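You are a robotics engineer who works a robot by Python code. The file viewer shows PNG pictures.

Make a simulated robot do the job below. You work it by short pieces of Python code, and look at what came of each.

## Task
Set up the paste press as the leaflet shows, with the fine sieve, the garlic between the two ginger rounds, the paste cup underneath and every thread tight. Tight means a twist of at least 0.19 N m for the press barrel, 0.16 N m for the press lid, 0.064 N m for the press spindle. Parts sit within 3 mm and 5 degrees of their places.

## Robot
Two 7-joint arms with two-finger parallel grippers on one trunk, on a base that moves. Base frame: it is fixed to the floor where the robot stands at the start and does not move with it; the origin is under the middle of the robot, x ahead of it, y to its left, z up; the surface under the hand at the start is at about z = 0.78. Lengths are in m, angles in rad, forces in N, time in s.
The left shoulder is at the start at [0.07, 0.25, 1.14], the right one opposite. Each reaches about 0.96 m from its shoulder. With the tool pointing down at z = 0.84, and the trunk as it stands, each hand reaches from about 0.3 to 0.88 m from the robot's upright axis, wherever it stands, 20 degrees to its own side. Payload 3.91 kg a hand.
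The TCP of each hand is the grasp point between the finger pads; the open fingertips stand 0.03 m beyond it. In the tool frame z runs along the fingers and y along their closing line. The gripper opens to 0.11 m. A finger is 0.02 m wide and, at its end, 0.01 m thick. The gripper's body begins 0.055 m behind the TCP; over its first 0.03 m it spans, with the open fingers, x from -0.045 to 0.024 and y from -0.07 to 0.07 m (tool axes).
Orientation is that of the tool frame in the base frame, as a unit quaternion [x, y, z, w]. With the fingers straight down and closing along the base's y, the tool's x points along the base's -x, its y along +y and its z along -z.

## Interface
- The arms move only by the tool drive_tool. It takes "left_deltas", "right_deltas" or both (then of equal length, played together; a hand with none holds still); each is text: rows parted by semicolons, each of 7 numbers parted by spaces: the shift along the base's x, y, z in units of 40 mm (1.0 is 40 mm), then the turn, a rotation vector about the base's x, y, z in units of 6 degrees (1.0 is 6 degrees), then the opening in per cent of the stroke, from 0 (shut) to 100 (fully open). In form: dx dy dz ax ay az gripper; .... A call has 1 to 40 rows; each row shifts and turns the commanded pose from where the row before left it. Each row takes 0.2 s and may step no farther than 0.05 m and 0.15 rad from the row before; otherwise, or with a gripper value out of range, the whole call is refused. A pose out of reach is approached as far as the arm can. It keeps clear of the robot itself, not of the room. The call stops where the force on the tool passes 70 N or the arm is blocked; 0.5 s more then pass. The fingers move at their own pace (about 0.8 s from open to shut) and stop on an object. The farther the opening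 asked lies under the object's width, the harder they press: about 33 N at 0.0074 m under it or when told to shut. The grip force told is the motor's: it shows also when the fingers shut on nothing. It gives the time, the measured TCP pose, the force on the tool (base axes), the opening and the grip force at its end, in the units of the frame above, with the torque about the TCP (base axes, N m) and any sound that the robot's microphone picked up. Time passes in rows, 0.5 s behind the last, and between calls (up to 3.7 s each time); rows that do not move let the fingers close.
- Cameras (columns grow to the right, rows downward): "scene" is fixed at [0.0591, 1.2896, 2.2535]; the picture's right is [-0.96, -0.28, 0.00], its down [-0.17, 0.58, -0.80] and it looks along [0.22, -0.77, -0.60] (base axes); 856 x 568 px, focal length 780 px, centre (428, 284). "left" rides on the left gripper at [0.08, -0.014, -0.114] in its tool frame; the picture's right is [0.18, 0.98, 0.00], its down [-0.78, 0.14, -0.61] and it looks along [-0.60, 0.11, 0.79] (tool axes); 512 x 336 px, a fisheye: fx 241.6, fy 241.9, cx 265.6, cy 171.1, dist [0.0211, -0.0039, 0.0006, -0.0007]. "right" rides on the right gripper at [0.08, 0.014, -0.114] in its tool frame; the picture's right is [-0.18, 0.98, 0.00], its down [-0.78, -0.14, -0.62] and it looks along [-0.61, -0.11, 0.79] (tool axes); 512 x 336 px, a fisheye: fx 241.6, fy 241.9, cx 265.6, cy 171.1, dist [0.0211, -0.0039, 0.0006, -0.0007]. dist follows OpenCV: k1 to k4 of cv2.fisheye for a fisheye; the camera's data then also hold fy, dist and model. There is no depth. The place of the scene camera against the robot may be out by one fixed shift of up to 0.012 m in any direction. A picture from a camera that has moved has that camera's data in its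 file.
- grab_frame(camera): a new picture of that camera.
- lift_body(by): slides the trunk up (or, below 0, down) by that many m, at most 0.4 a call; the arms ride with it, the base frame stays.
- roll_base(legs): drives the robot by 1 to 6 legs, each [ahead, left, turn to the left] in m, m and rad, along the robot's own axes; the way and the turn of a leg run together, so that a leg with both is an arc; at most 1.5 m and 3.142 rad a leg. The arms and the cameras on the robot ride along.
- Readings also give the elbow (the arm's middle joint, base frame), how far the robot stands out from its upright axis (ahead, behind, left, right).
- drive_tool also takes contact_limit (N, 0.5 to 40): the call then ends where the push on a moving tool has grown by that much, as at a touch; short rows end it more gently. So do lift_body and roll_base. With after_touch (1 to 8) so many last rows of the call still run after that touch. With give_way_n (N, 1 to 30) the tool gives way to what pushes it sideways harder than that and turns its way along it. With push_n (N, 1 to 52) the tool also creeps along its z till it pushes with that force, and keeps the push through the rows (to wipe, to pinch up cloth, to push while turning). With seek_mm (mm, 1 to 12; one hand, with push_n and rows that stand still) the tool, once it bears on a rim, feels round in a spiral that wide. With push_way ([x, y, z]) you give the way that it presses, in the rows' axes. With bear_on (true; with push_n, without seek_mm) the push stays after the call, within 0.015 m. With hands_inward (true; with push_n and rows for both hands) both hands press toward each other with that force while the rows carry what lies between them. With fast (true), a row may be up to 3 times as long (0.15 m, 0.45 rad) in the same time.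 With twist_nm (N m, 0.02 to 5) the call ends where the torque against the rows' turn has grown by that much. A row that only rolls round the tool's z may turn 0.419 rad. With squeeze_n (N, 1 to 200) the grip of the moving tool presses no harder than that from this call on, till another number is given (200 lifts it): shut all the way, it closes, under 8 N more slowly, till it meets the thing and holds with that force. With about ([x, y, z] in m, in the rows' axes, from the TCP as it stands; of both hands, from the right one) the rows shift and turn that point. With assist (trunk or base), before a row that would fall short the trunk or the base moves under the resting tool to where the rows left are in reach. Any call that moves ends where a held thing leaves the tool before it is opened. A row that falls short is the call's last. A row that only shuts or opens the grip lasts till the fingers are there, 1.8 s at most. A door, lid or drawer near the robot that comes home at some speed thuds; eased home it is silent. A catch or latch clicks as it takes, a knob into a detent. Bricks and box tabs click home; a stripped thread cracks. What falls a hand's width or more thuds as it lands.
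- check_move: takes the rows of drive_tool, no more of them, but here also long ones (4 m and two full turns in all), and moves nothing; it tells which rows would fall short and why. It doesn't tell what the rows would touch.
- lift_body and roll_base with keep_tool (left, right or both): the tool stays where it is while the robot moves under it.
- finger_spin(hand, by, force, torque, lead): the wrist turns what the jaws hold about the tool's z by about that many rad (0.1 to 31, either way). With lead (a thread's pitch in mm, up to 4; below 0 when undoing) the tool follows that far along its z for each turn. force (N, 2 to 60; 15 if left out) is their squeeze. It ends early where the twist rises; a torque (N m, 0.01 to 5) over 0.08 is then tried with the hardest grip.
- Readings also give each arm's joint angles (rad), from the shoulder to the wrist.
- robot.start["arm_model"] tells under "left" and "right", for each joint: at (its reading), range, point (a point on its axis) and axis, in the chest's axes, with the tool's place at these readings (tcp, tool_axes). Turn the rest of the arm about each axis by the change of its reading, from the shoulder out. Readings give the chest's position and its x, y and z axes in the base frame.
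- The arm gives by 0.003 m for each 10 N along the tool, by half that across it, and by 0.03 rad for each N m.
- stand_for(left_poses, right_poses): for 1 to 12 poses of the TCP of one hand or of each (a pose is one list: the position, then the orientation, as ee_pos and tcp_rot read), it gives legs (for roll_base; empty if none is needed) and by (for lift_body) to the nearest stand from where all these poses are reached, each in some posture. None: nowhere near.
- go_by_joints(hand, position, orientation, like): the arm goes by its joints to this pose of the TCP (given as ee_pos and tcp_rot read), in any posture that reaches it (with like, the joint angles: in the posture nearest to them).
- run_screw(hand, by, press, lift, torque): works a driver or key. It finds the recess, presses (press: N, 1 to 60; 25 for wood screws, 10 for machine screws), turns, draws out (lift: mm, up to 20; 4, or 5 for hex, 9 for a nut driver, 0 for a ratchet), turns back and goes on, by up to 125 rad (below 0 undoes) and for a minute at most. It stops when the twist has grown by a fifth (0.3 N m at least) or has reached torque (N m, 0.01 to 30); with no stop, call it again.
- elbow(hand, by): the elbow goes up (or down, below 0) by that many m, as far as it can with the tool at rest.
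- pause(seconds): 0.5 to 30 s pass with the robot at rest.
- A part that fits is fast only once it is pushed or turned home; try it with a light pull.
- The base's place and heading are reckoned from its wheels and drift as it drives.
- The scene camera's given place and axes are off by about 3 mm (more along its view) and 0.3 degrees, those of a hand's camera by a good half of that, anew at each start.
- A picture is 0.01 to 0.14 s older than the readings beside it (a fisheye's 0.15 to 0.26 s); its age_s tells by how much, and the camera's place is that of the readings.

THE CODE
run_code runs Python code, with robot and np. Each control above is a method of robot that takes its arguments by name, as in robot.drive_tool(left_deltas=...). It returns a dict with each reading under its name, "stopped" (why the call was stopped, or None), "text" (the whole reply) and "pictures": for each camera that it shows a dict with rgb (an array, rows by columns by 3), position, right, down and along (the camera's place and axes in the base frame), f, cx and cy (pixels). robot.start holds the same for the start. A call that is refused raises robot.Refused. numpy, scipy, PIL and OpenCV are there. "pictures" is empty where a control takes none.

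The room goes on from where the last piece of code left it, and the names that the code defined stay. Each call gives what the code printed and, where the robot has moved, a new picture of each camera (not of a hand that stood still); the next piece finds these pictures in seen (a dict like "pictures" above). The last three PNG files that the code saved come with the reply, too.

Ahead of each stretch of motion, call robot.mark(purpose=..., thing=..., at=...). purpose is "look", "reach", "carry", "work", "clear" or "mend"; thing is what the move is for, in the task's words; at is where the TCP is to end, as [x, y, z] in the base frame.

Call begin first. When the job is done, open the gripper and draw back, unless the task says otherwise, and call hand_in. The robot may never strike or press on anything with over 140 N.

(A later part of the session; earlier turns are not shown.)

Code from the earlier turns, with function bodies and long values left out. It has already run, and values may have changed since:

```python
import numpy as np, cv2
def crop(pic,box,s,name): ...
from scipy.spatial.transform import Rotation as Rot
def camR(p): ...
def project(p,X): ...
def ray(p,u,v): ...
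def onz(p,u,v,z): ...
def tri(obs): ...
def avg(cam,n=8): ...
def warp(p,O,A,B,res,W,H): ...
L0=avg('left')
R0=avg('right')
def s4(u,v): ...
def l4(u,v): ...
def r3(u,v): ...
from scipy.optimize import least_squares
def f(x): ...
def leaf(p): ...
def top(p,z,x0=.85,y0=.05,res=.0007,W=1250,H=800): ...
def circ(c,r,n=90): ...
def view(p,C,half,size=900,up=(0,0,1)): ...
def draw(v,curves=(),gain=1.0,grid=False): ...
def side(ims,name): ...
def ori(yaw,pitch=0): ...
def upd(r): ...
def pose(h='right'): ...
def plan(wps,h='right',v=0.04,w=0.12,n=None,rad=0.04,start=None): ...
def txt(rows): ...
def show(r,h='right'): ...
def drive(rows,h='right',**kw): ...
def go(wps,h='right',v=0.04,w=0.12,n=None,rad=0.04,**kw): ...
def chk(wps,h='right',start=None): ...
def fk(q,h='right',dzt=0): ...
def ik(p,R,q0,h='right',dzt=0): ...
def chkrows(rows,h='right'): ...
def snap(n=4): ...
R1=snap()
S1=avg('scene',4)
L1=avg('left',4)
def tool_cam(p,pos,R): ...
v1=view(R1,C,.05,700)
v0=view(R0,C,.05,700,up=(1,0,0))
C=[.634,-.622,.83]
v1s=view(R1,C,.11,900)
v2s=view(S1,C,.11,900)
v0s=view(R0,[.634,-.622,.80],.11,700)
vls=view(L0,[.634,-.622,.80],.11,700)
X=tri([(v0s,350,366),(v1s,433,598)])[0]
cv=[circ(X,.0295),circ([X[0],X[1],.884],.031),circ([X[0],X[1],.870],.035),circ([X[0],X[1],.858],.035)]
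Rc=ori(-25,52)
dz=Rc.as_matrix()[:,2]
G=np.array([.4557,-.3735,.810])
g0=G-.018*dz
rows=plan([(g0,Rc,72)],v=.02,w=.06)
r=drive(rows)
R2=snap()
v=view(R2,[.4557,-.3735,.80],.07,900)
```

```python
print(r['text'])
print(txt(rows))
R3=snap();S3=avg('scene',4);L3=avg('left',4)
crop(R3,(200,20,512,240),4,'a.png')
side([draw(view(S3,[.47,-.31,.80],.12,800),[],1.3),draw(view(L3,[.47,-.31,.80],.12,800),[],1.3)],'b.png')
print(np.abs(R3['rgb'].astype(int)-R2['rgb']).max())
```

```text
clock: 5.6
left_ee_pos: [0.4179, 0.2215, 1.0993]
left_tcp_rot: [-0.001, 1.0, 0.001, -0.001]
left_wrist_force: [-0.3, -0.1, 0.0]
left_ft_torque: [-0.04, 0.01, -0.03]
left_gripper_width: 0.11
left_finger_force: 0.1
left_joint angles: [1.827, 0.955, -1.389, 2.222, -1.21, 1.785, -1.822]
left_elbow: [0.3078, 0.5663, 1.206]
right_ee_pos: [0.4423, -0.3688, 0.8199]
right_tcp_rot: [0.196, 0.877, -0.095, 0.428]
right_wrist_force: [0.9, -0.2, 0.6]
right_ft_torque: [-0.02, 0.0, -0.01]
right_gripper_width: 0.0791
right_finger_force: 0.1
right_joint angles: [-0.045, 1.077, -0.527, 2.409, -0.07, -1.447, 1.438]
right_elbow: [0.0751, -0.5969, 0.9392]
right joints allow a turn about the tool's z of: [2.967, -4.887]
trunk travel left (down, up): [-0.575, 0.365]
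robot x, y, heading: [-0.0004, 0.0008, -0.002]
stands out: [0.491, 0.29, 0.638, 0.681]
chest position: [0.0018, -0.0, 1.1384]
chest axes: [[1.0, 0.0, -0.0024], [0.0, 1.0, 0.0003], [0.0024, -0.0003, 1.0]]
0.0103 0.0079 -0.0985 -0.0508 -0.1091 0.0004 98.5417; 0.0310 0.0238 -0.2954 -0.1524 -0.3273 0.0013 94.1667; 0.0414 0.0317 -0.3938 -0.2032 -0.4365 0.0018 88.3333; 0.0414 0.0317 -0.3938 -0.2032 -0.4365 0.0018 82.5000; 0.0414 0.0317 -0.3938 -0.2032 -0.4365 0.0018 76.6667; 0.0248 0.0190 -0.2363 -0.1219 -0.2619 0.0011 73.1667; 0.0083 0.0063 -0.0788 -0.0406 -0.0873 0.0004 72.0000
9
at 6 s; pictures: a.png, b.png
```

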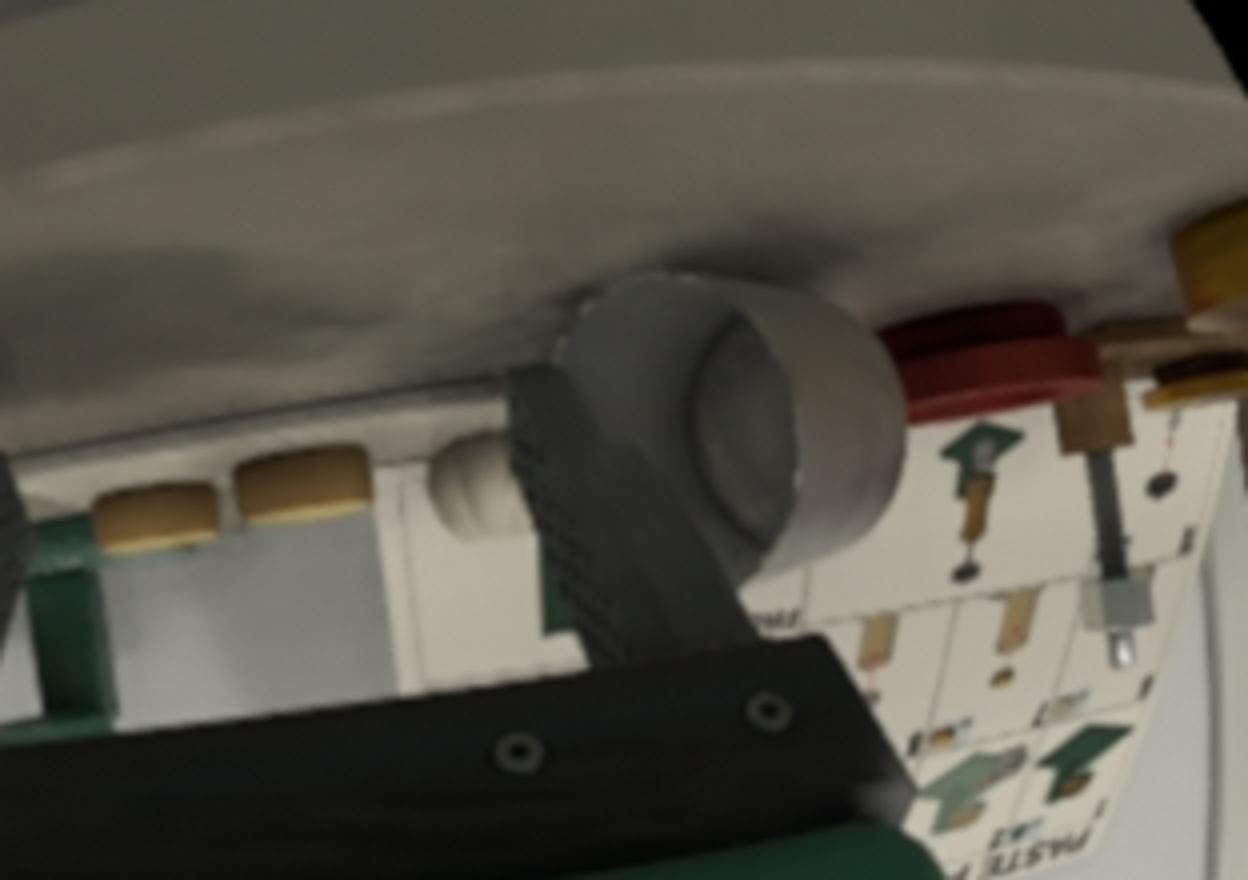

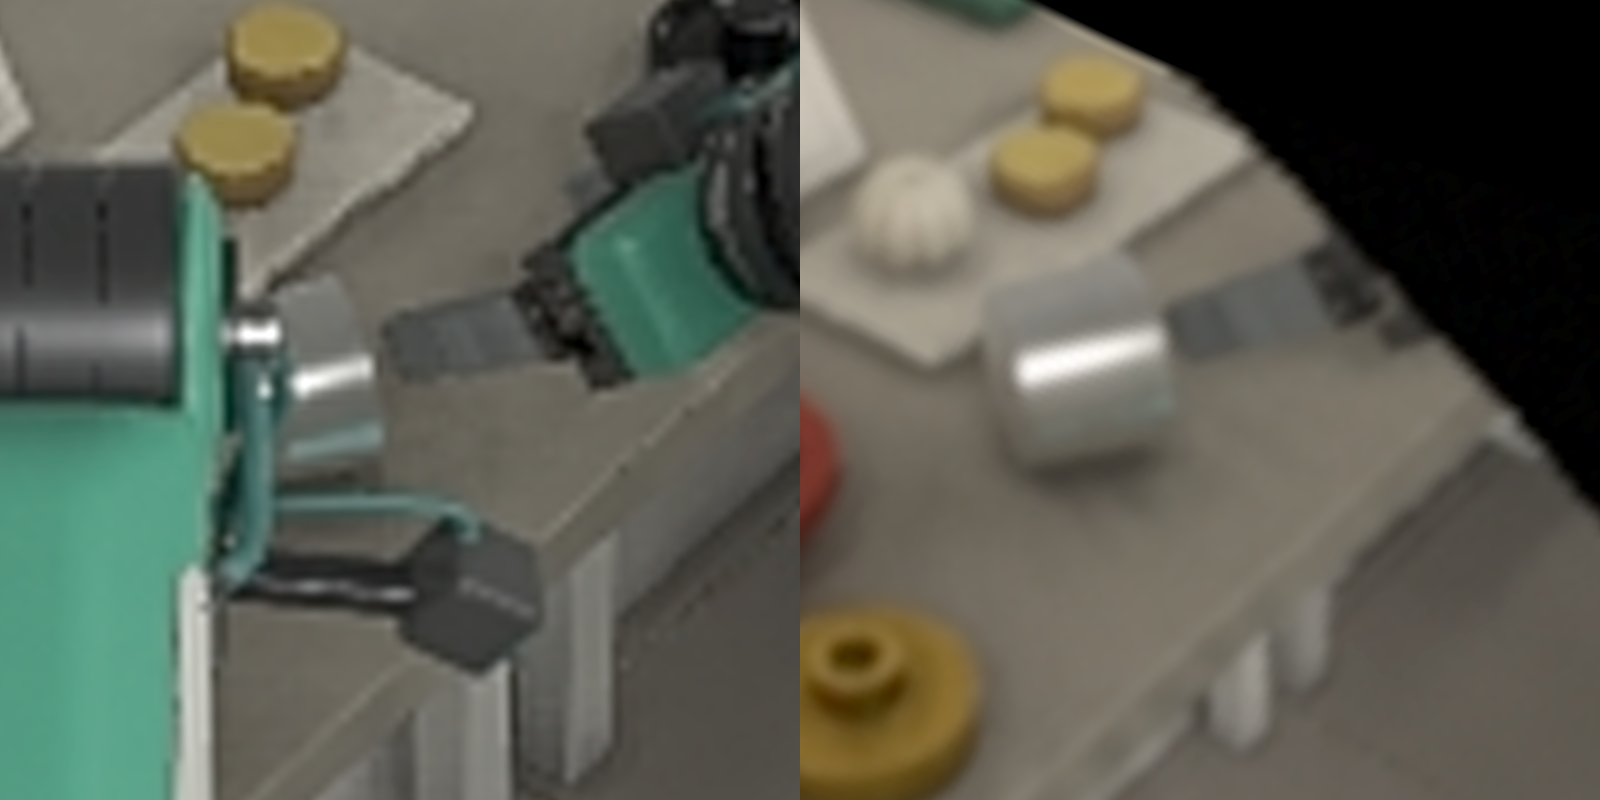

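```python
def vcirc(c,ax,r,n=90):
    ax=np.asarray(ax,float);ax/=np.linalg.norm(ax);a=np.cross(ax,[0,0,1]) if abs(ax[2])<.9 else np.cross(ax,[1,0,0]);a/=np.linalg.norm(a);b=np.cross(ax,a)
    t=np.linspace(0,2*np.pi,n);return np.asarray(c)+r*(np.cos(t)[:,None]*a+np.sin(t)[:,None]*b)
def dist_curve(p,curve,uv):
    q=project(p,curve);A=q[:-1];B=q[1:];out=[]
    for u in np.atleast_2d(uv):
        t=np.clip(((u-A)*(B-A)).sum(1)/np.maximum(((B-A)**2).sum(1),1e-12),0,1);F=A+t[:,None]*(B-A);d=np.linalg.norm(F-u,axis=1);i=d.argmin()
        sgn=np.sign((B[i,0]-A[i,0])*(u[1]-A[i,1])-(B[i,1]-A[i,1])*(u[0]-A[i,0]))
        out.append(d[i]*sgn)
    return np.array(out)
def a4(u,v): return (200+u/4-.375,20+v/4-.375)
rim=np.array([a4(*q) for q in [(560,350),(585,308),(635,277),(680,275),(725,290),(765,335),(792,410),(798,480),(780,545),(745,582)]])
bot=np.array([a4(*q) for q in [(860,325),(895,375),(906,430),(893,495),(860,535)]])
vL=view(L3,[.47,-.31,.80],.12,800)
def f(x):
    ax=np.array([np.cos(x[2]),np.sin(x[2]),0]);c=np.array([x[0],x[1],x[3]])
    return np.r_[dist_curve(R3,vcirc(c,ax,.028),rim),dist_curve(R3,vcirc(c+ax*.044,ax,.028),bot)*.5,(x[3]-.808)*300]
o=least_squares(f,[.47,-.315,0,.808]);print(o.x,np.degrees(o.x[2]),o.fun)
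ax=np.array([np.cos(o.x[2]),np.sin(o.x[2]),0]);c=np.array([o.x[0],o.x[1],o.x[3]])
cv=[vcirc(c,ax,.028),vcirc(c+.044*ax,ax,.028)]
side([draw(view(R3,c+.02*ax,.06,600),cv,1.4),draw(view(L3,c+.02*ax,.06,600),cv,1.3),draw(view(S3,c+.02*ax,.06,600),cv,1.3)],'a.png')
p,R=pose()
for s in ([0,.0395,.03],[0,.05,.03],[0,.055,0]): print(p+R.apply(s),(p+R.apply(s)-c)@ax)
```

```text
[ 0.4883 -0.3166  0.507   0.8074] 29.046876660953473 [ 0.8881 -0.1922 -0.4901 -0.2685 -0.6404  0.5758  1.4021 -0.0776 -1.4348
 -0.637  -0.6399 -0.3319  0.1592  0.8132  1.8541 -0.1883]
[ 0.4805 -0.3431  0.8015] -0.0196320626942263
[ 0.485  -0.3336  0.8015] -0.011114744637001392
[ 0.4657 -0.319   0.82  ] -0.020903414126326497
at 6 s; pictures: a.png
```

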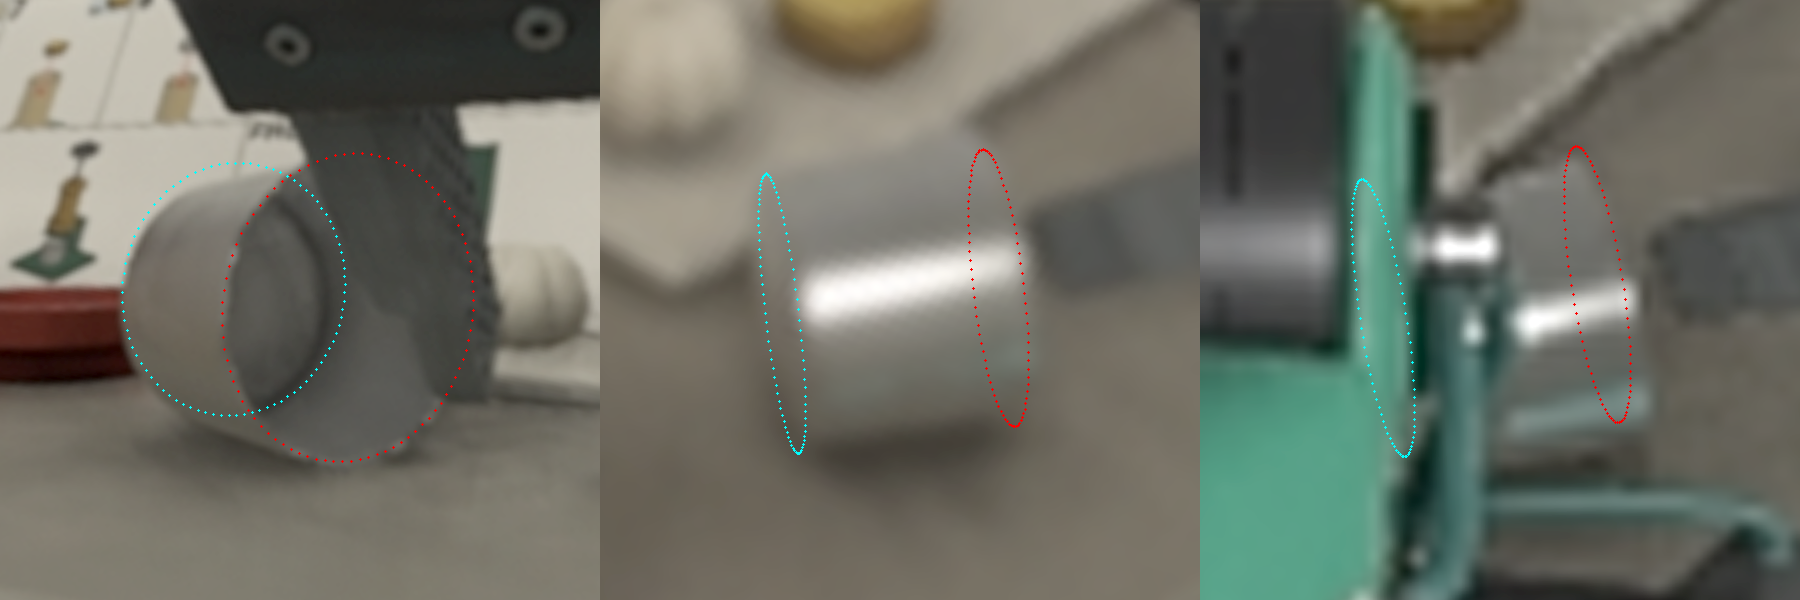

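```python
psi=31.;ax=np.array([np.cos(np.radians(psi)),np.sin(np.radians(psi)),0]);mouth=np.array([.489,-.3168,.808])
Rg=ori(psi,38);zg=Rg.as_matrix()[:,2]
Gc=mouth+.014*ax; g1=Gc-.018*zg; pre1=g1-.04*zg+[0,0,.04]
robot.mark(purpose='mend',thing='paste cup',at=[float(x) for x in pre1])
r=upd(robot.lift_body(by=.08));show(r)
R4=snap()
rows=plan([(pre1,Rg,100)],w=.11)
print(pre1,len(rows));chkrows(rows)
draw(view(R4,mouth+.02*ax,.12,800),[vcirc(mouth,ax,.028),vcirc(mouth+.044*ax,ax,.028)],1.4).save('a.png')
```

```text
t 7.1 stop: None | pos [ 0.4433 -0.3674  0.8994] yaw -25.2 z [ 0.7121 -0.334  -0.6175] F [-0.3, -0.3, -0.7] T [-0.02, 0.01, 0.03] w 0.0791 gf 0.1 q [-0.044, 1.077, -0.531, 2.407, -0.07, -1.447, 1.44]
[ 0.4704 -0.328   0.8937] 12
every row is in reach
at 7 s; pictures: scene, right, left, a.png
```

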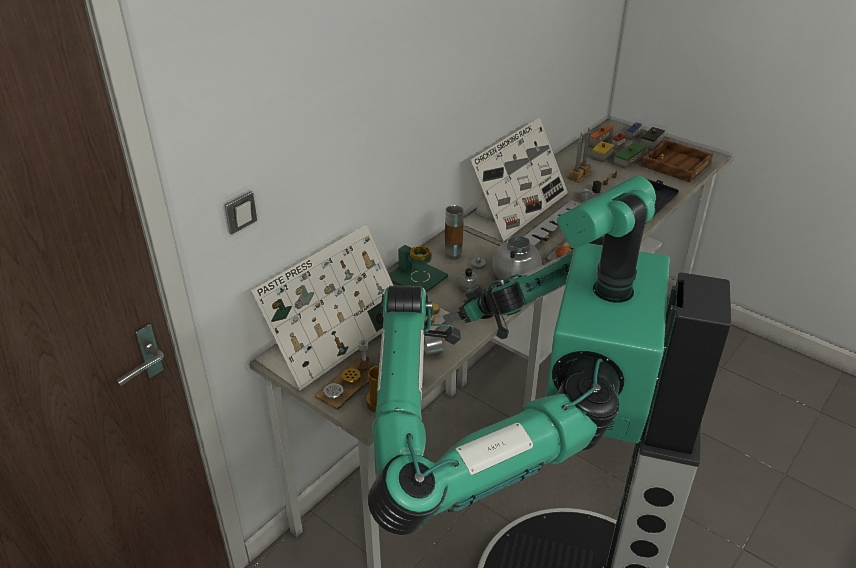

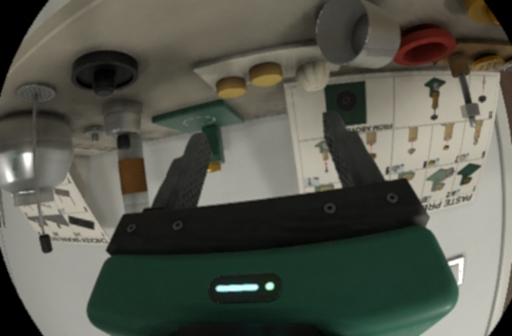

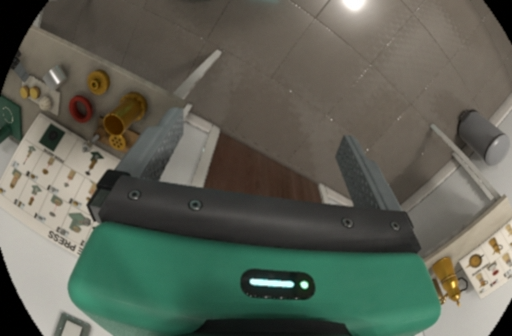

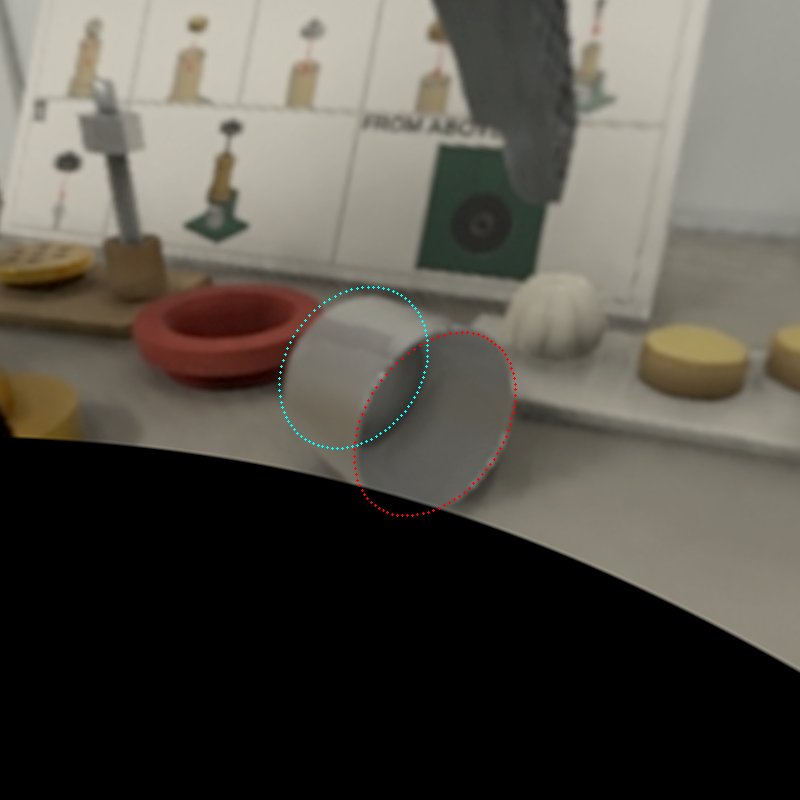

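```python
r=drive(rows)
R5=snap()
v5=view(R5,mouth+.02*ax,.06,900)
draw(v5,[vcirc(mouth,ax,.028),vcirc(mouth+.044*ax,ax,.028)],1.4).save('a.png')
```

```text
t 9.9 stop: None | pos [ 0.4712 -0.3297  0.8945] yaw 31.2 z [ 0.5281  0.3169 -0.7878] F [-0.6, 0.7, -0.3] T [0.02, -0.01, 0.01] w 0.1102 gf 0.0 q [0.232, 1.358, -0.684, 2.241, 0.873, -0.735, 0.398]
  > right joints allow a turn about the tool's z of: [3.84, -3.491]
at 10 s; pictures: scene, right, a.png
```

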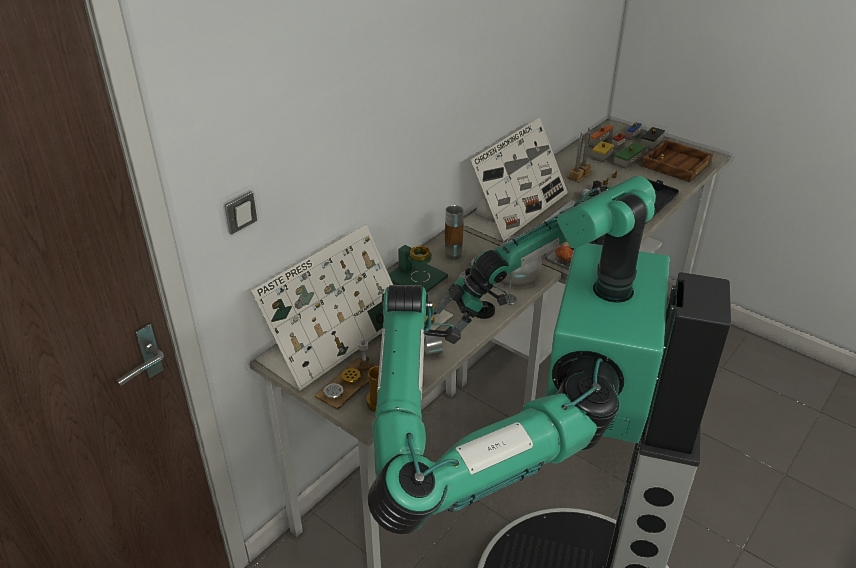

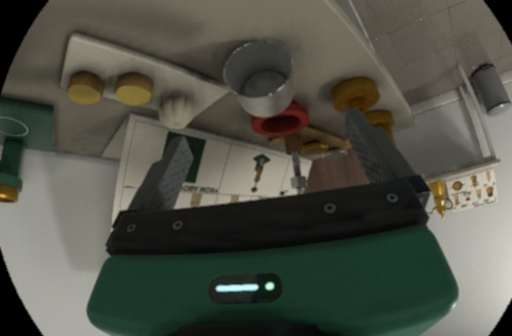

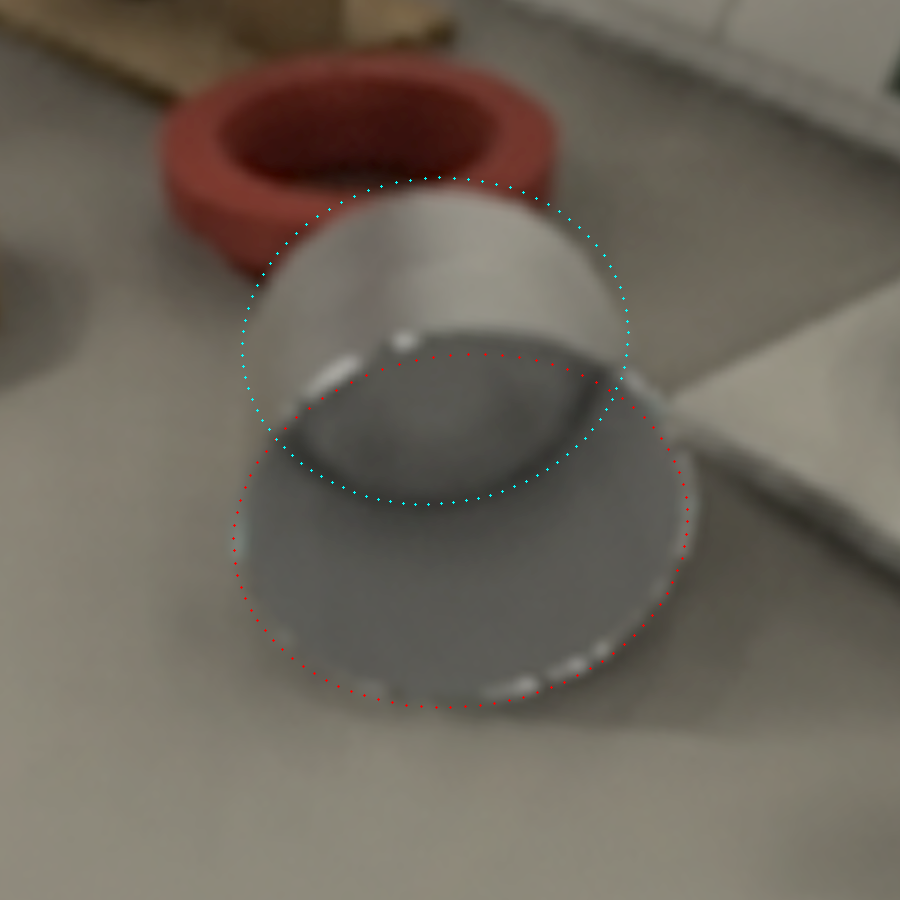

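```python
v4=view(R4,mouth+.02*ax,.12,800)
rim5=np.array([(238,545),(250,480),(285,412),(335,372),(403,340),(480,328),(560,340),(635,380),(685,450),(693,520),(660,590),(600,650),(572,665),(525,685),(375,690),(285,637)])
bot5=np.array([(247,330),(275,262),(330,215),(400,192),(450,188),(520,205),(575,250),(605,300)])
rim4=np.array([(382,376),(410,345),(450,330),(490,335),(513,365),(515,410),(500,460),(480,490),(358,440)])
bot4=np.array([(285,400),(292,360),(315,320),(350,297),(385,295)])
def geo(x):
    a=np.array([np.cos(x[3])*np.cos(x[4]),np.sin(x[3])*np.cos(x[4]),np.sin(x[4])]);return x[:3],a
def f(x):
    c,a=geo(x);r1=vcirc(c,a,x[5]);r2=vcirc(c+a*x[6],a,x[7])
    return np.r_[dist_curve(R3,r1,rim),dist_curve(R3,r2,bot)*.7,dist_curve(v5,r1,rim5)/6,dist_curve(v5,r2,bot5)/8,dist_curve(v4,r1,rim4)/3,dist_curve(v4,r2,bot4)/4,(np.tan(-x[4])*x[6]-(x[5]-x[7]))*500]
o=least_squares(f,[.489,-.3168,.809,.54,-.05,.028,.044,.026]);print(o.x,np.degrees(o.x[3:5]),np.round(o.fun,1))
c,a=geo(o.x);cv=[vcirc(c,a,o.x[5]),vcirc(c+a*o.x[6],a,o.x[7])]
side([draw(view(q,c+.02*a,.05,600),cv,1.4) for q in (R3,R4,R5)],'a.png')
```

```text
[ 0.4915 -0.3167  0.8078  0.5764 -0.0352  0.0288  0.0423  0.027 ] [33.0261 -2.014 ] [-0.2 -0.8 -0.7 -0.7 -1.4 -0.4  0.8  0.1 -0.3  1.1 -0.6 -0.4  0.   0.7
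  1.7  0.1  0.3 -1.  -0.9 -1.1 -1.1 -0.6 -0.1  0.5  0.7  1.8  1.7  1.9
  1.7  1.2  1.2 -0.6 -1.1 -1.  -0.5 -0.4 -0.1  0.7  0.6  1.   0.4  1.2
 -0.2 -1.2 -1.4 -2.6 -3.3  1.5  0.4  1.   0.5  0.  -0.5 -0.2]
at 10 s; pictures: a.png
```

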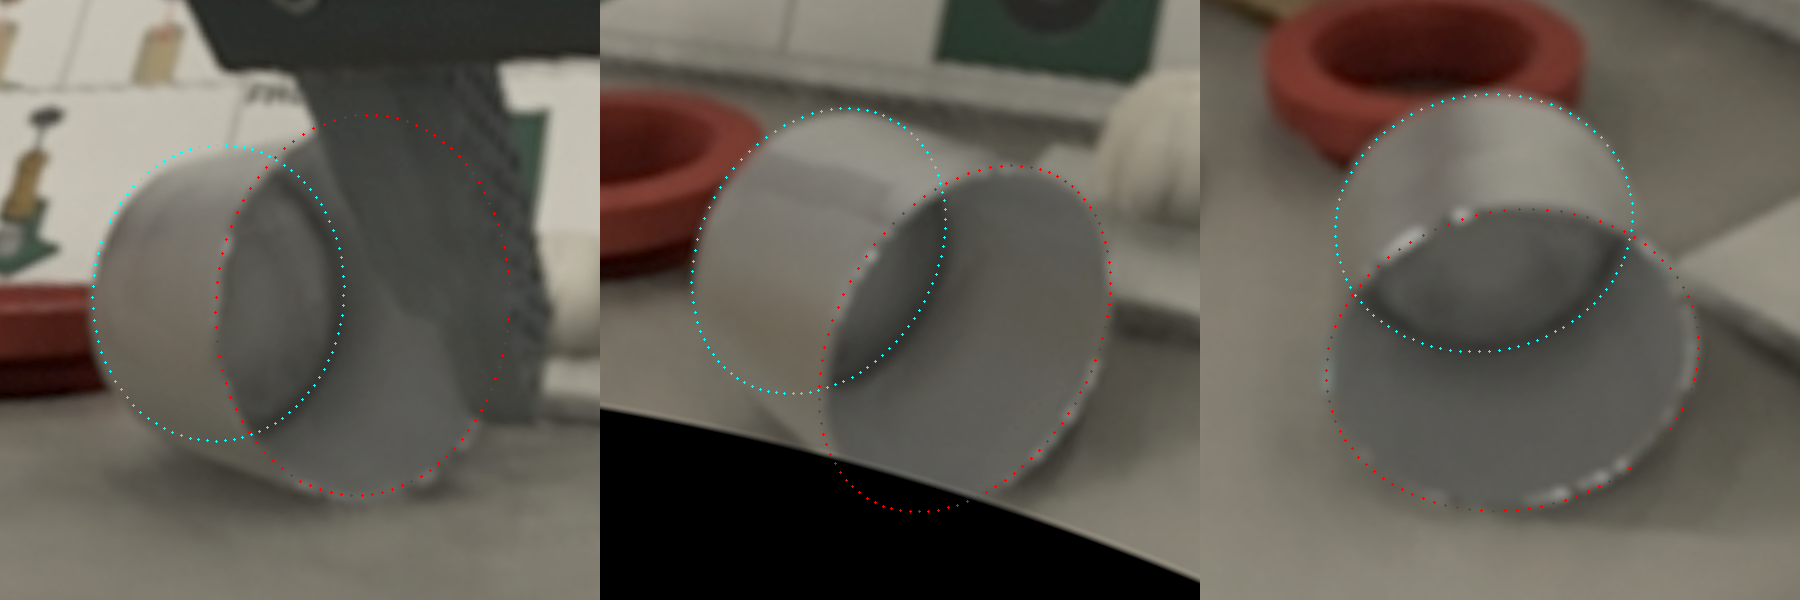

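```python
psi=33.;ax=np.array([np.cos(np.radians(psi)),np.sin(np.radians(psi)),0]);mouth=np.array([.4915,-.3167,.8085])
Rg=ori(psi,38);zg=Rg.as_matrix()[:,2]
Gc=mouth+.016*ax; g1=Gc-.017*zg
robot.mark(purpose='mend',thing='paste cup',at=[float(x) for x in g1])
r=go([(g1,Rg,100)],v=.013)
R6=snap();print(g1)
draw(view(R6,mouth+.02*ax,.07,900),[vcirc(mouth,ax,.028),vcirc(mouth+.044*ax,ax,.028)],1.4).save('a.png')
```

```text
t 12.2 stop: None | pos [ 0.4952 -0.3129  0.8225] yaw 32.7 z [ 0.515   0.3341 -0.7894] F [-0.5, 0.2, 0.0] T [0.0, 0.03, -0.03] w 0.1102 gf 0.0 q [0.239, 1.171, -0.754, 2.073, 0.805, -0.719, 0.286]
  > right joints allow a turn about the tool's z of: [3.84, -4.363]
[ 0.4961 -0.3137  0.8219]
at 12 s; pictures: scene, right, a.png
```

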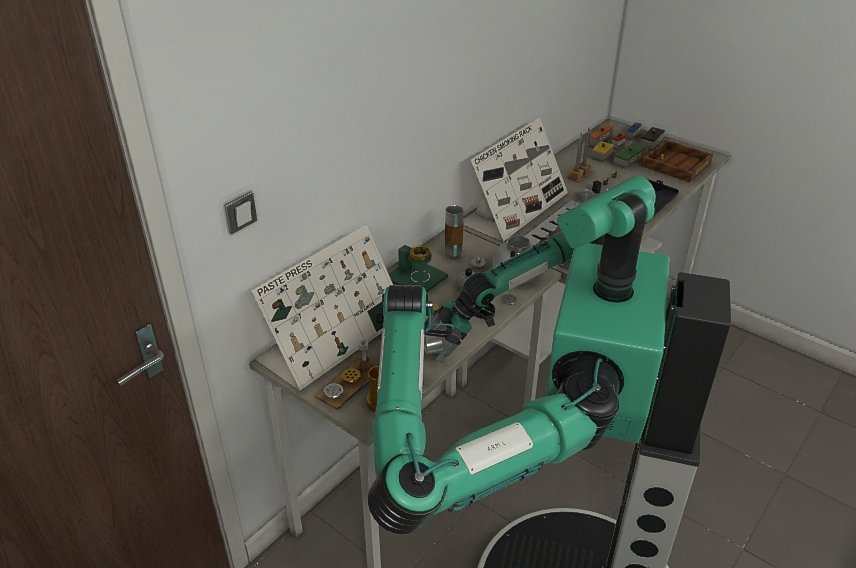

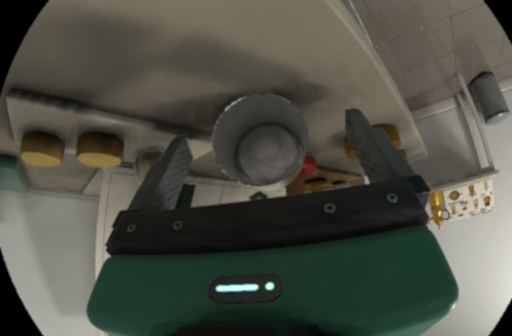

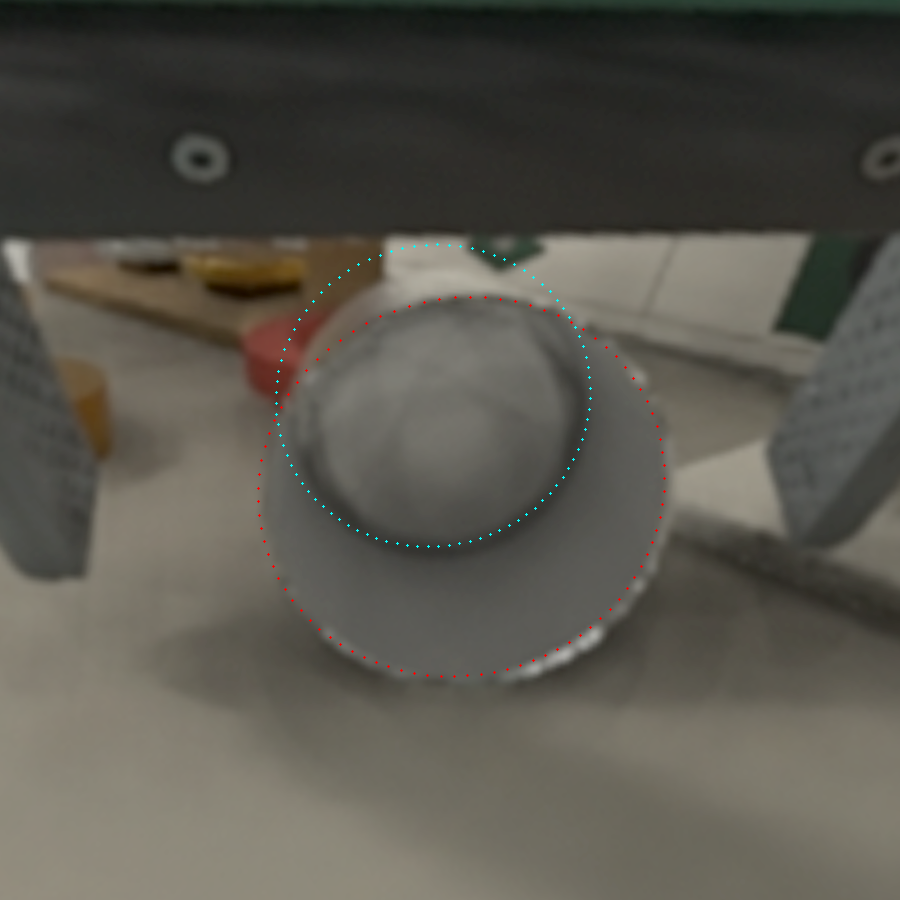

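```python
def grip(g,n=1,**kw): return drive(np.array([[0,0,0,0,0,0,g]]*n,float),**kw)
r=grip(0,squeeze_n=18)
R7=snap()
draw(view(R7,mouth+.02*ax,.07,900),[vcirc(mouth,ax,.028),vcirc(mouth+.044*ax,ax,.025)],1.4).save('a.png')
PR=np.array([.6368,-.6213,0])
Rp=ori(-36,52)*Rot.from_euler('z',180,degrees=True)
p,R=pose()
print((Rp*R.inv()).apply(-ax), (Rp*R.inv()).as_rotvec())
```

```text
t 14.7 stop: None | pos [ 0.4948 -0.3129  0.8228] yaw 32.9 z [ 0.5134  0.3398 -0.788 ] F [-1.2, 0.3, 0.0] T [-0.01, 0.01, -0.01] w 0.0568 gf 15.5 q [0.239, 1.173, -0.756, 2.073, 0.813, -0.714, 0.284]
  > right joints allow a turn about the tool's z of: [3.84, -4.363]
[0.0014 0.002  1.    ] [-1.7906  0.0413  1.4817]
at 15 s; pictures: scene, right, a.png
```

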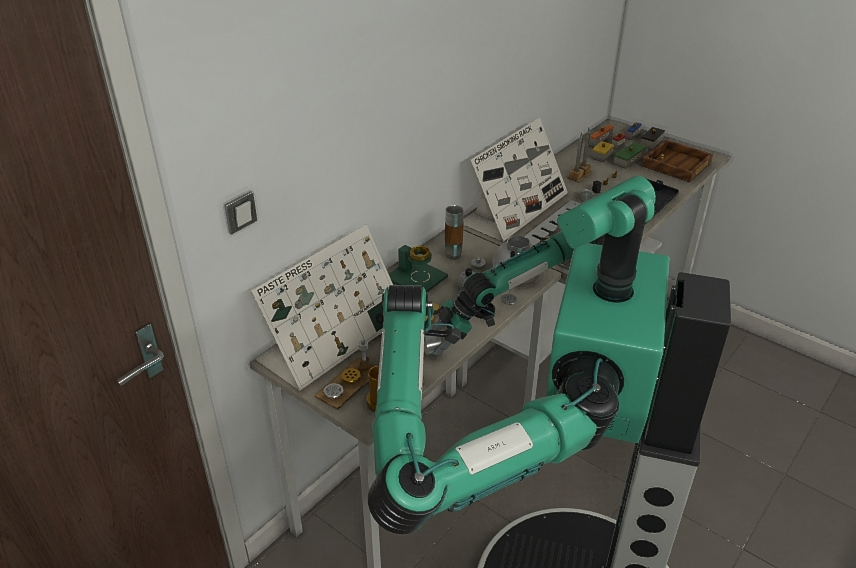

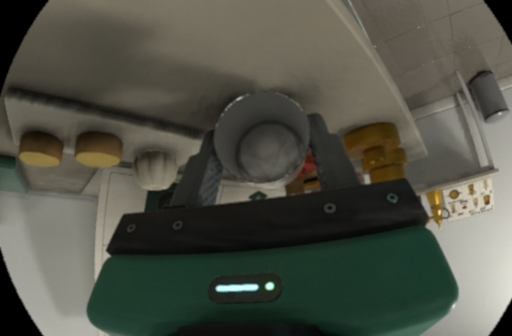

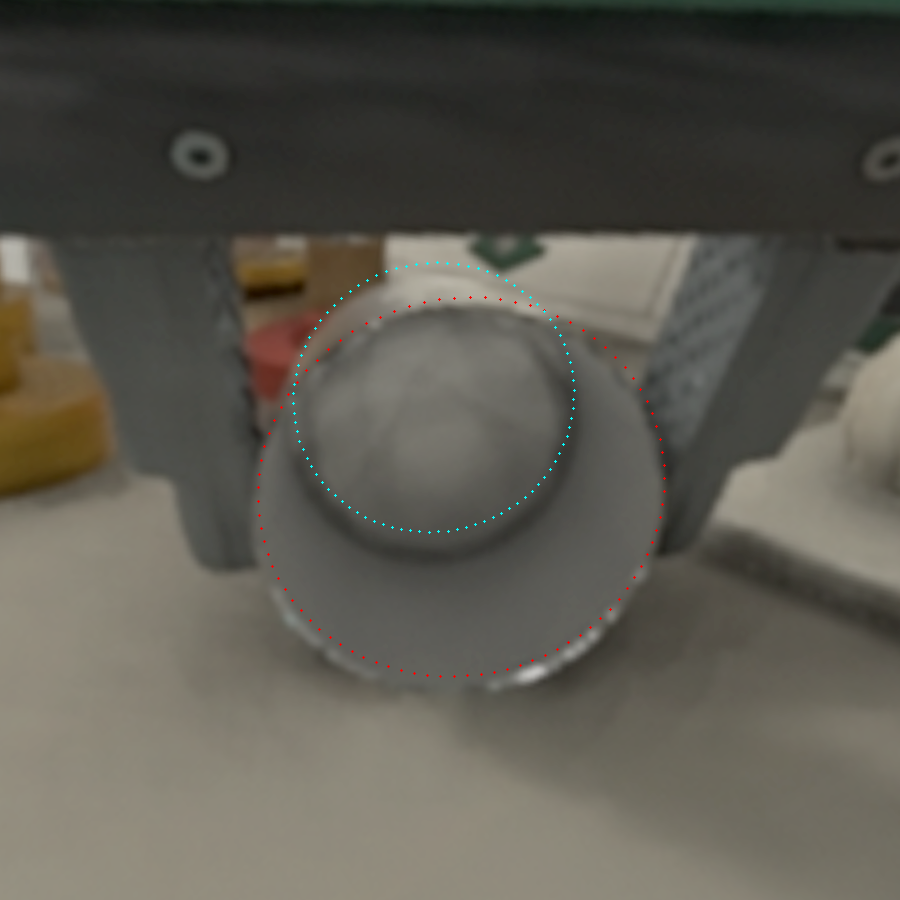

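```python
HP=np.array([[x,y,z] for x in(-.045,.024) for y in(-.07,.07) for z in(-.055,-.085)]+[[.08+a,.014+b,-.114+c] for a in(-.025,.025) for b in(-.025,.025) for c in(-.025,.025)]+[[x,y,.03] for x in(-.01,.01) for y in(-.04,.04)])
def sweep(rows,h='right'):
    p,R=pose(h)
    for w in rows:
        p=p+w[:3]*.04;R=Rot.from_rotvec(w[3:6]*np.radians(6))*R
        Q=p+R.apply(HP);print(np.round(p,3),'z',np.round(R.as_matrix()[:,2],2),'body %.3f cam %.3f tips %.3f'%(Q[:8,2].min(),Q[8:16,2].min(),Q[16:,2].min()),np.round(p+R.apply([.08,.014,-.114]),3))
hp=np.array([np.cos(np.radians(-36)),np.sin(np.radians(-36)),0])
stage=PR-.115*hp+[0,0,.895]
p,R=pose()
rows=plan([(p+[0,0,.06],R,0),(np.array([.53,-.43,.94]),Rot.from_rotvec((Rp*R.inv()).as_rotvec()*.55)*R,0),(stage,Rp,0)],w=.135,rad=.03)
sweep(rows);chkrows(rows)
```

```text
[ 0.495 -0.313  0.832] z [ 0.51  0.34 -0.79] body 0.860 cam 0.838 tips 0.802 [ 0.375 -0.374  0.873]
[ 0.495 -0.314  0.861] z [ 0.51  0.34 -0.79] body 0.890 cam 0.867 tips 0.831 [ 0.376 -0.375  0.903]
[ 0.498 -0.325  0.885] z [ 0.49  0.3  -0.82] body 0.912 cam 0.896 tips 0.852 [ 0.384 -0.391  0.933]
[ 0.502 -0.337  0.894] z [ 0.46  0.26 -0.85] body 0.919 cam 0.911 tips 0.858 [ 0.394 -0.407  0.949]
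[ 0.506 -0.349  0.9  ] z [ 0.44  0.21 -0.87] body 0.923 cam 0.924 tips 0.861 [ 0.404 -0.422  0.962]
[ 0.509 -0.361  0.906] z [ 0.42  0.15 -0.89] body 0.928 cam 0.938 tips 0.865 [ 0.413 -0.435  0.976]
[ 0.513 -0.373  0.912] z [ 0.41  0.1  -0.91] body 0.933 cam 0.952 tips 0.869 [ 0.423 -0.448  0.989]
[ 0.516 -0.385  0.918] z [ 0.4   0.04 -0.92] body 0.939 cam 0.967 tips 0.874 [ 0.433 -0.459  1.003]
[ 0.52  -0.397  0.924] z [ 0.4  -0.02 -0.92] body 0.945 cam 0.982 tips 0.880 [ 0.443 -0.468  1.016]
[ 0.524 -0.409  0.929] z [ 0.4  -0.08 -0.91] body 0.950 cam 0.996 tips 0.885 [ 0.453 -0.477  1.029]
[ 0.527 -0.421  0.933] z [ 0.41 -0.14 -0.9 ] body 0.949 cam 1.004 tips 0.888 [ 0.462 -0.485  1.04 ]
[ 0.53  -0.435  0.934] z [ 0.42 -0.19 -0.89] body 0.945 cam 1.009 tips 0.889 [ 0.47  -0.492  1.047]
[ 0.532 -0.449  0.933] z [ 0.44 -0.25 -0.87] body 0.939 cam 1.012 tips 0.888 [ 0.477 -0.5    1.051]
[ 0.534 -0.464  0.928] z [ 0.46 -0.29 -0.84] body 0.930 cam 1.011 tips 0.884 [ 0.483 -0.507  1.051]
[ 0.536 -0.48   0.922] z [ 0.48 -0.34 -0.81] body 0.922 cam 1.009 tips 0.880 [ 0.488 -0.514  1.049]
[ 0.537 -0.495  0.916] z [ 0.51 -0.38 -0.77] body 0.914 cam 1.006 tips 0.877 [ 0.493 -0.52   1.047]
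[ 0.539 -0.51   0.911] z [ 0.54 -0.41 -0.74] body 0.908 cam 1.004 tips 0.874 [ 0.497 -0.526  1.043]
[ 0.541 -0.526  0.905] z [ 0.57 -0.44 -0.69] body 0.902 cam 1.000 tips 0.872 [ 0.5   -0.531  1.039]
[ 0.542 -0.541  0.899] z [ 0.61 -0.45 -0.65] body 0.897 cam 0.997 tips 0.870 [ 0.502 -0.537  1.033]
[ 0.543 -0.551  0.896] z [ 0.63 -0.46 -0.62] body 0.894 cam 0.994 tips 0.869 [ 0.502 -0.54   1.03 ]
[ 0.544 -0.554  0.895] z [ 0.64 -0.46 -0.62] body 0.893 cam 0.993 tips 0.869 [ 0.503 -0.541  1.028]
every row is in reach
at 15 s; pictures: scene
```

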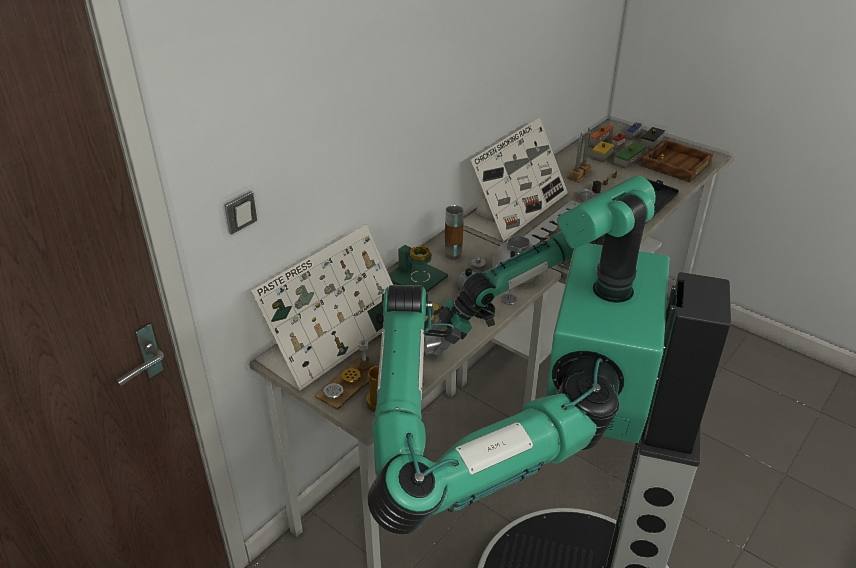

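```python
robot.mark(purpose='carry',thing='paste cup',at=[float(x) for x in PR-.014*hp+[0,0,.829]])
r=drive(rows)
R8=snap();S8=avg('scene',4)
crop(R8,(0,0,512,336),3,'a.png')
v8=view(R8,PR+[0,0,.83],.08,900)
draw(v8,[circ(PR+[0,0,.790],.0305),circ(PR+[0,0,.886],.030)],1.4).save('b.png')
```

```text
t 20.0 stop: None | pos [ 0.5455 -0.5541  0.8948] yaw 144.5 z [ 0.6395 -0.4579 -0.6175] F [1.3, -0.1, -1.1] T [0.03, 0.0, 0.0] w 0.0568 gf 15.9 q [0.581, 1.396, -1.063, 1.967, 0.232, -1.07, -1.475]
  > right joints allow a turn about the tool's z of: [6.283, -1.571]
at 20 s; pictures: scene, right, a.png, b.png
```

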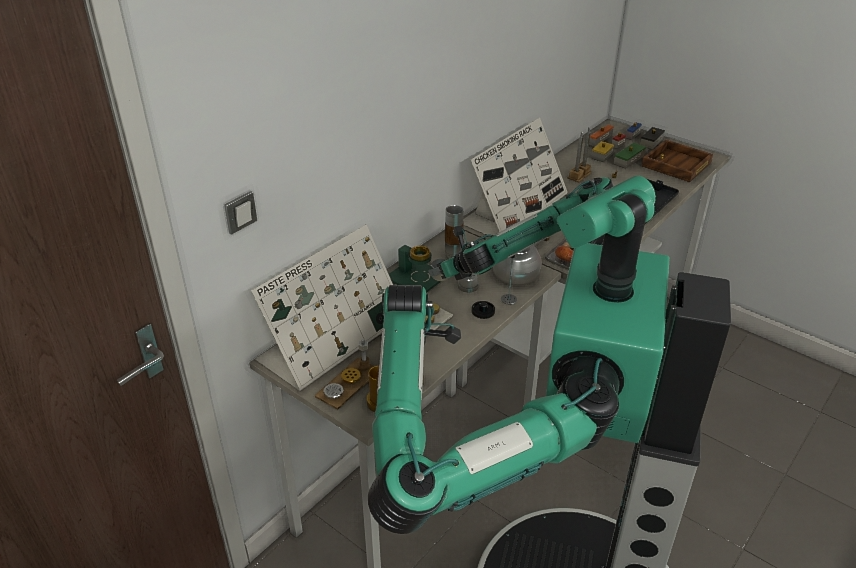

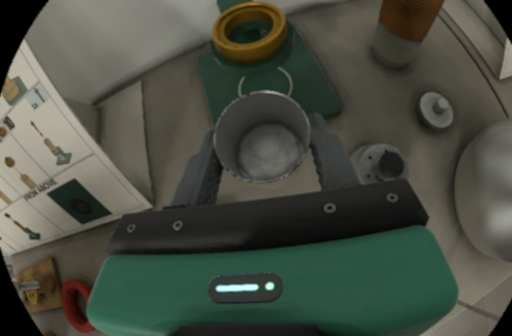

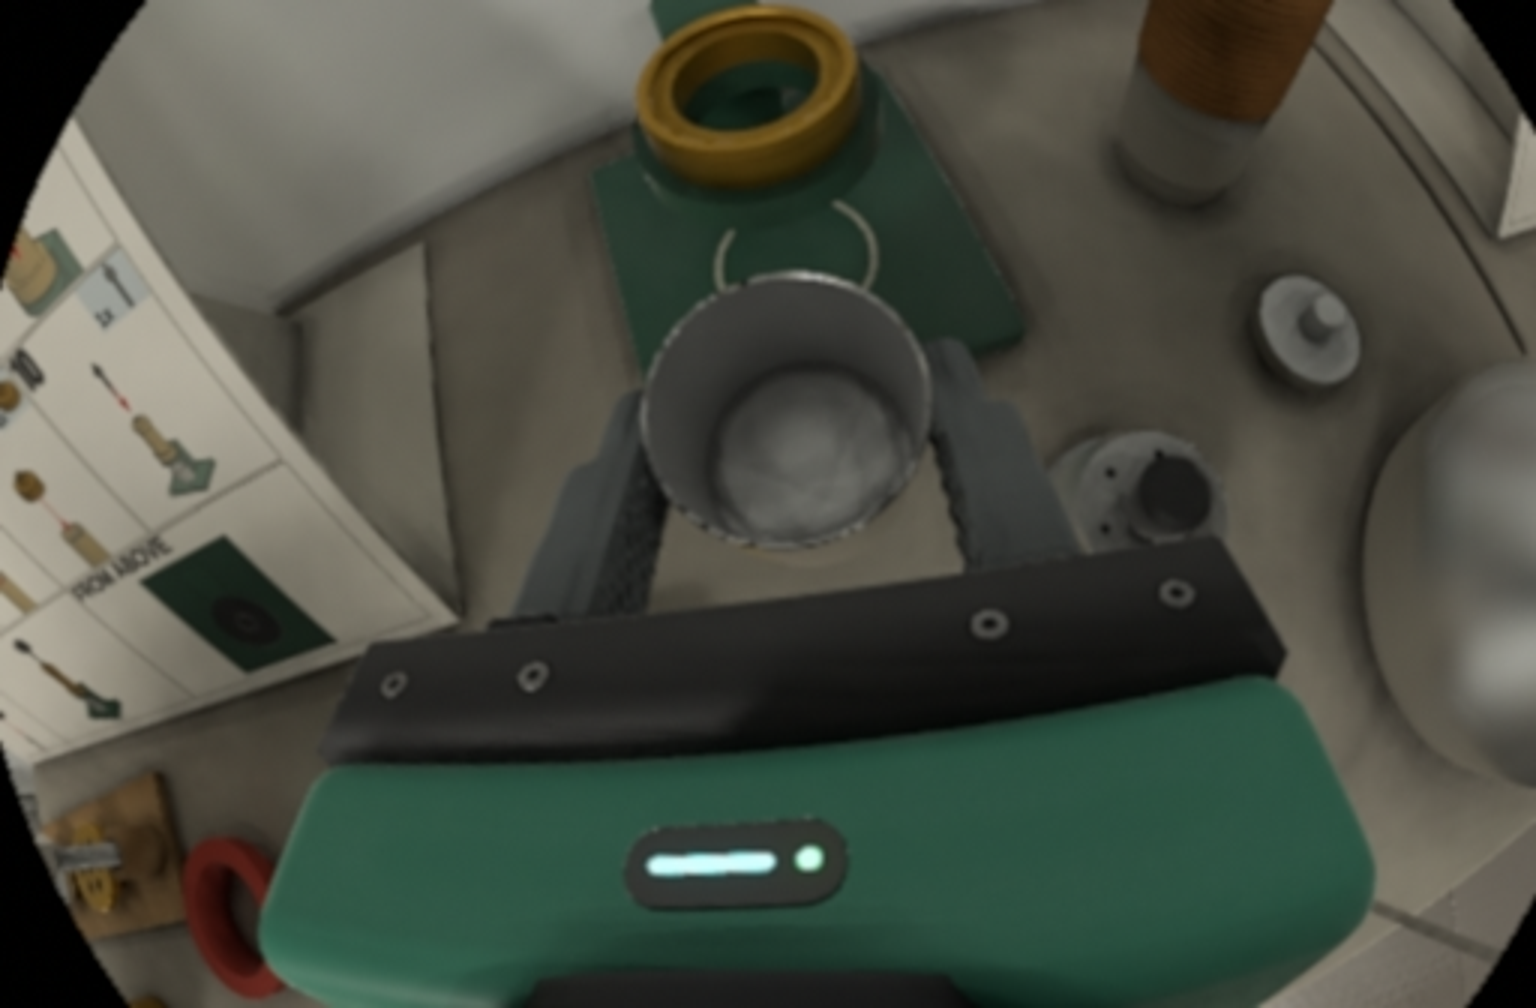

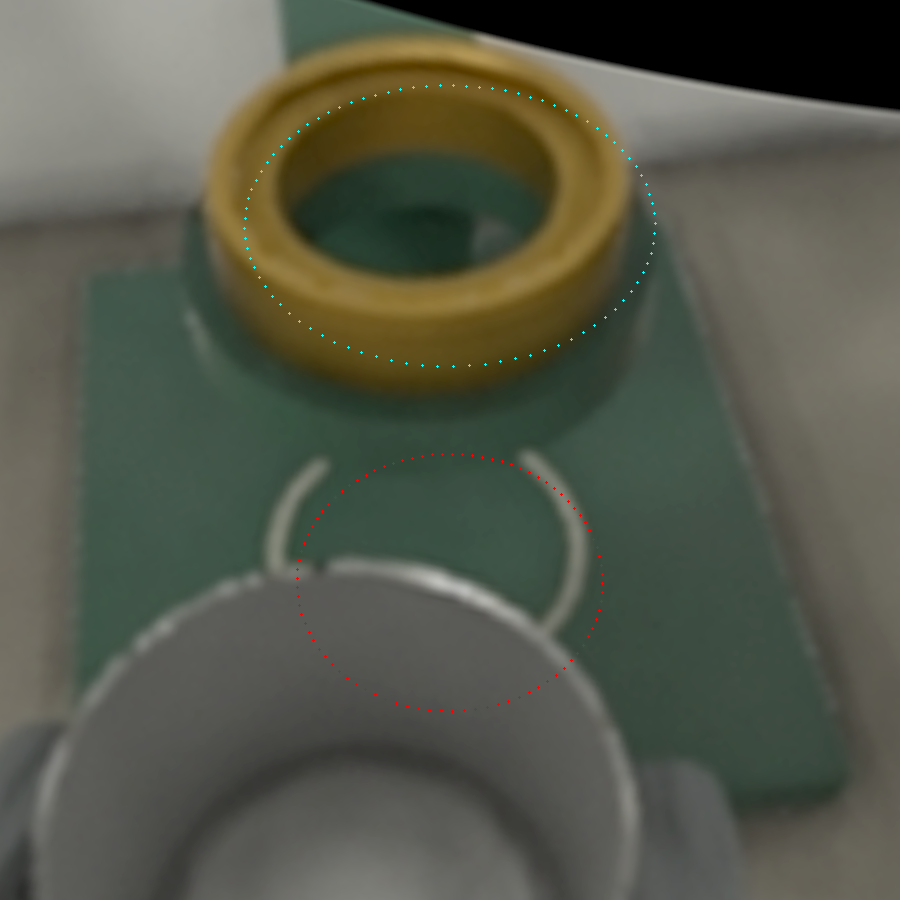

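```python
for nme,q in dict(R2=R2,R3=R3,R4=R4,R6=R6,R7=R7,L0=L0,L1=L1,L3=L3).items(): print(nme,q['position'],q['right'],q['along'])
print(tool_cam(R8,*pose()))
crop(R5,(0,0,512,230),3,'a.png');crop(R6,(0,0,512,230),3,'b.png');crop(R4,(0,0,512,230),3,'c.png')
```

```text
R2 [ 0.3229 -0.296   0.8264] [0.5178 0.8436 0.1425] [ 0.8528 -0.5222 -0.0078]
R3 [ 0.3229 -0.296   0.8264] [0.5178 0.8436 0.1425] [ 0.8528 -0.5222 -0.0078]
R4 [ 0.3231 -0.296   0.9072] [0.5189 0.843  0.1419] [ 0.8523 -0.523  -0.0098]
R6 [ 0.3766 -0.3726  0.8625] [-0.4143  0.903   0.1141] [ 0.8672  0.4297 -0.2516]
R7 [ 0.3763 -0.3729  0.8627] [-0.4142  0.9022  0.1202] [ 0.8664  0.4313 -0.2514]
L0 [ 0.4982 -0.042   1.2175] [-0.1805  0.9836  0.0014] [ 0.6028  0.1118 -0.79  ]
L1 [0.3386 0.2072 1.2158] [-0.1757  0.9844  0.0012] [ 0.6052  0.109  -0.7886]
L3 [0.3389 0.2072 1.2158] [-0.1759  0.9844  0.0013] [ 0.605   0.1091 -0.7887]
(array([ 0.0783,  0.0133, -0.1155]), array([[-0.1789, -0.776 , -0.6048],
       [ 0.9839, -0.1408, -0.1105],
       [ 0.0006, -0.6148,  0.7887]]))
at 20 s; pictures: a.png, b.png, c.png
```

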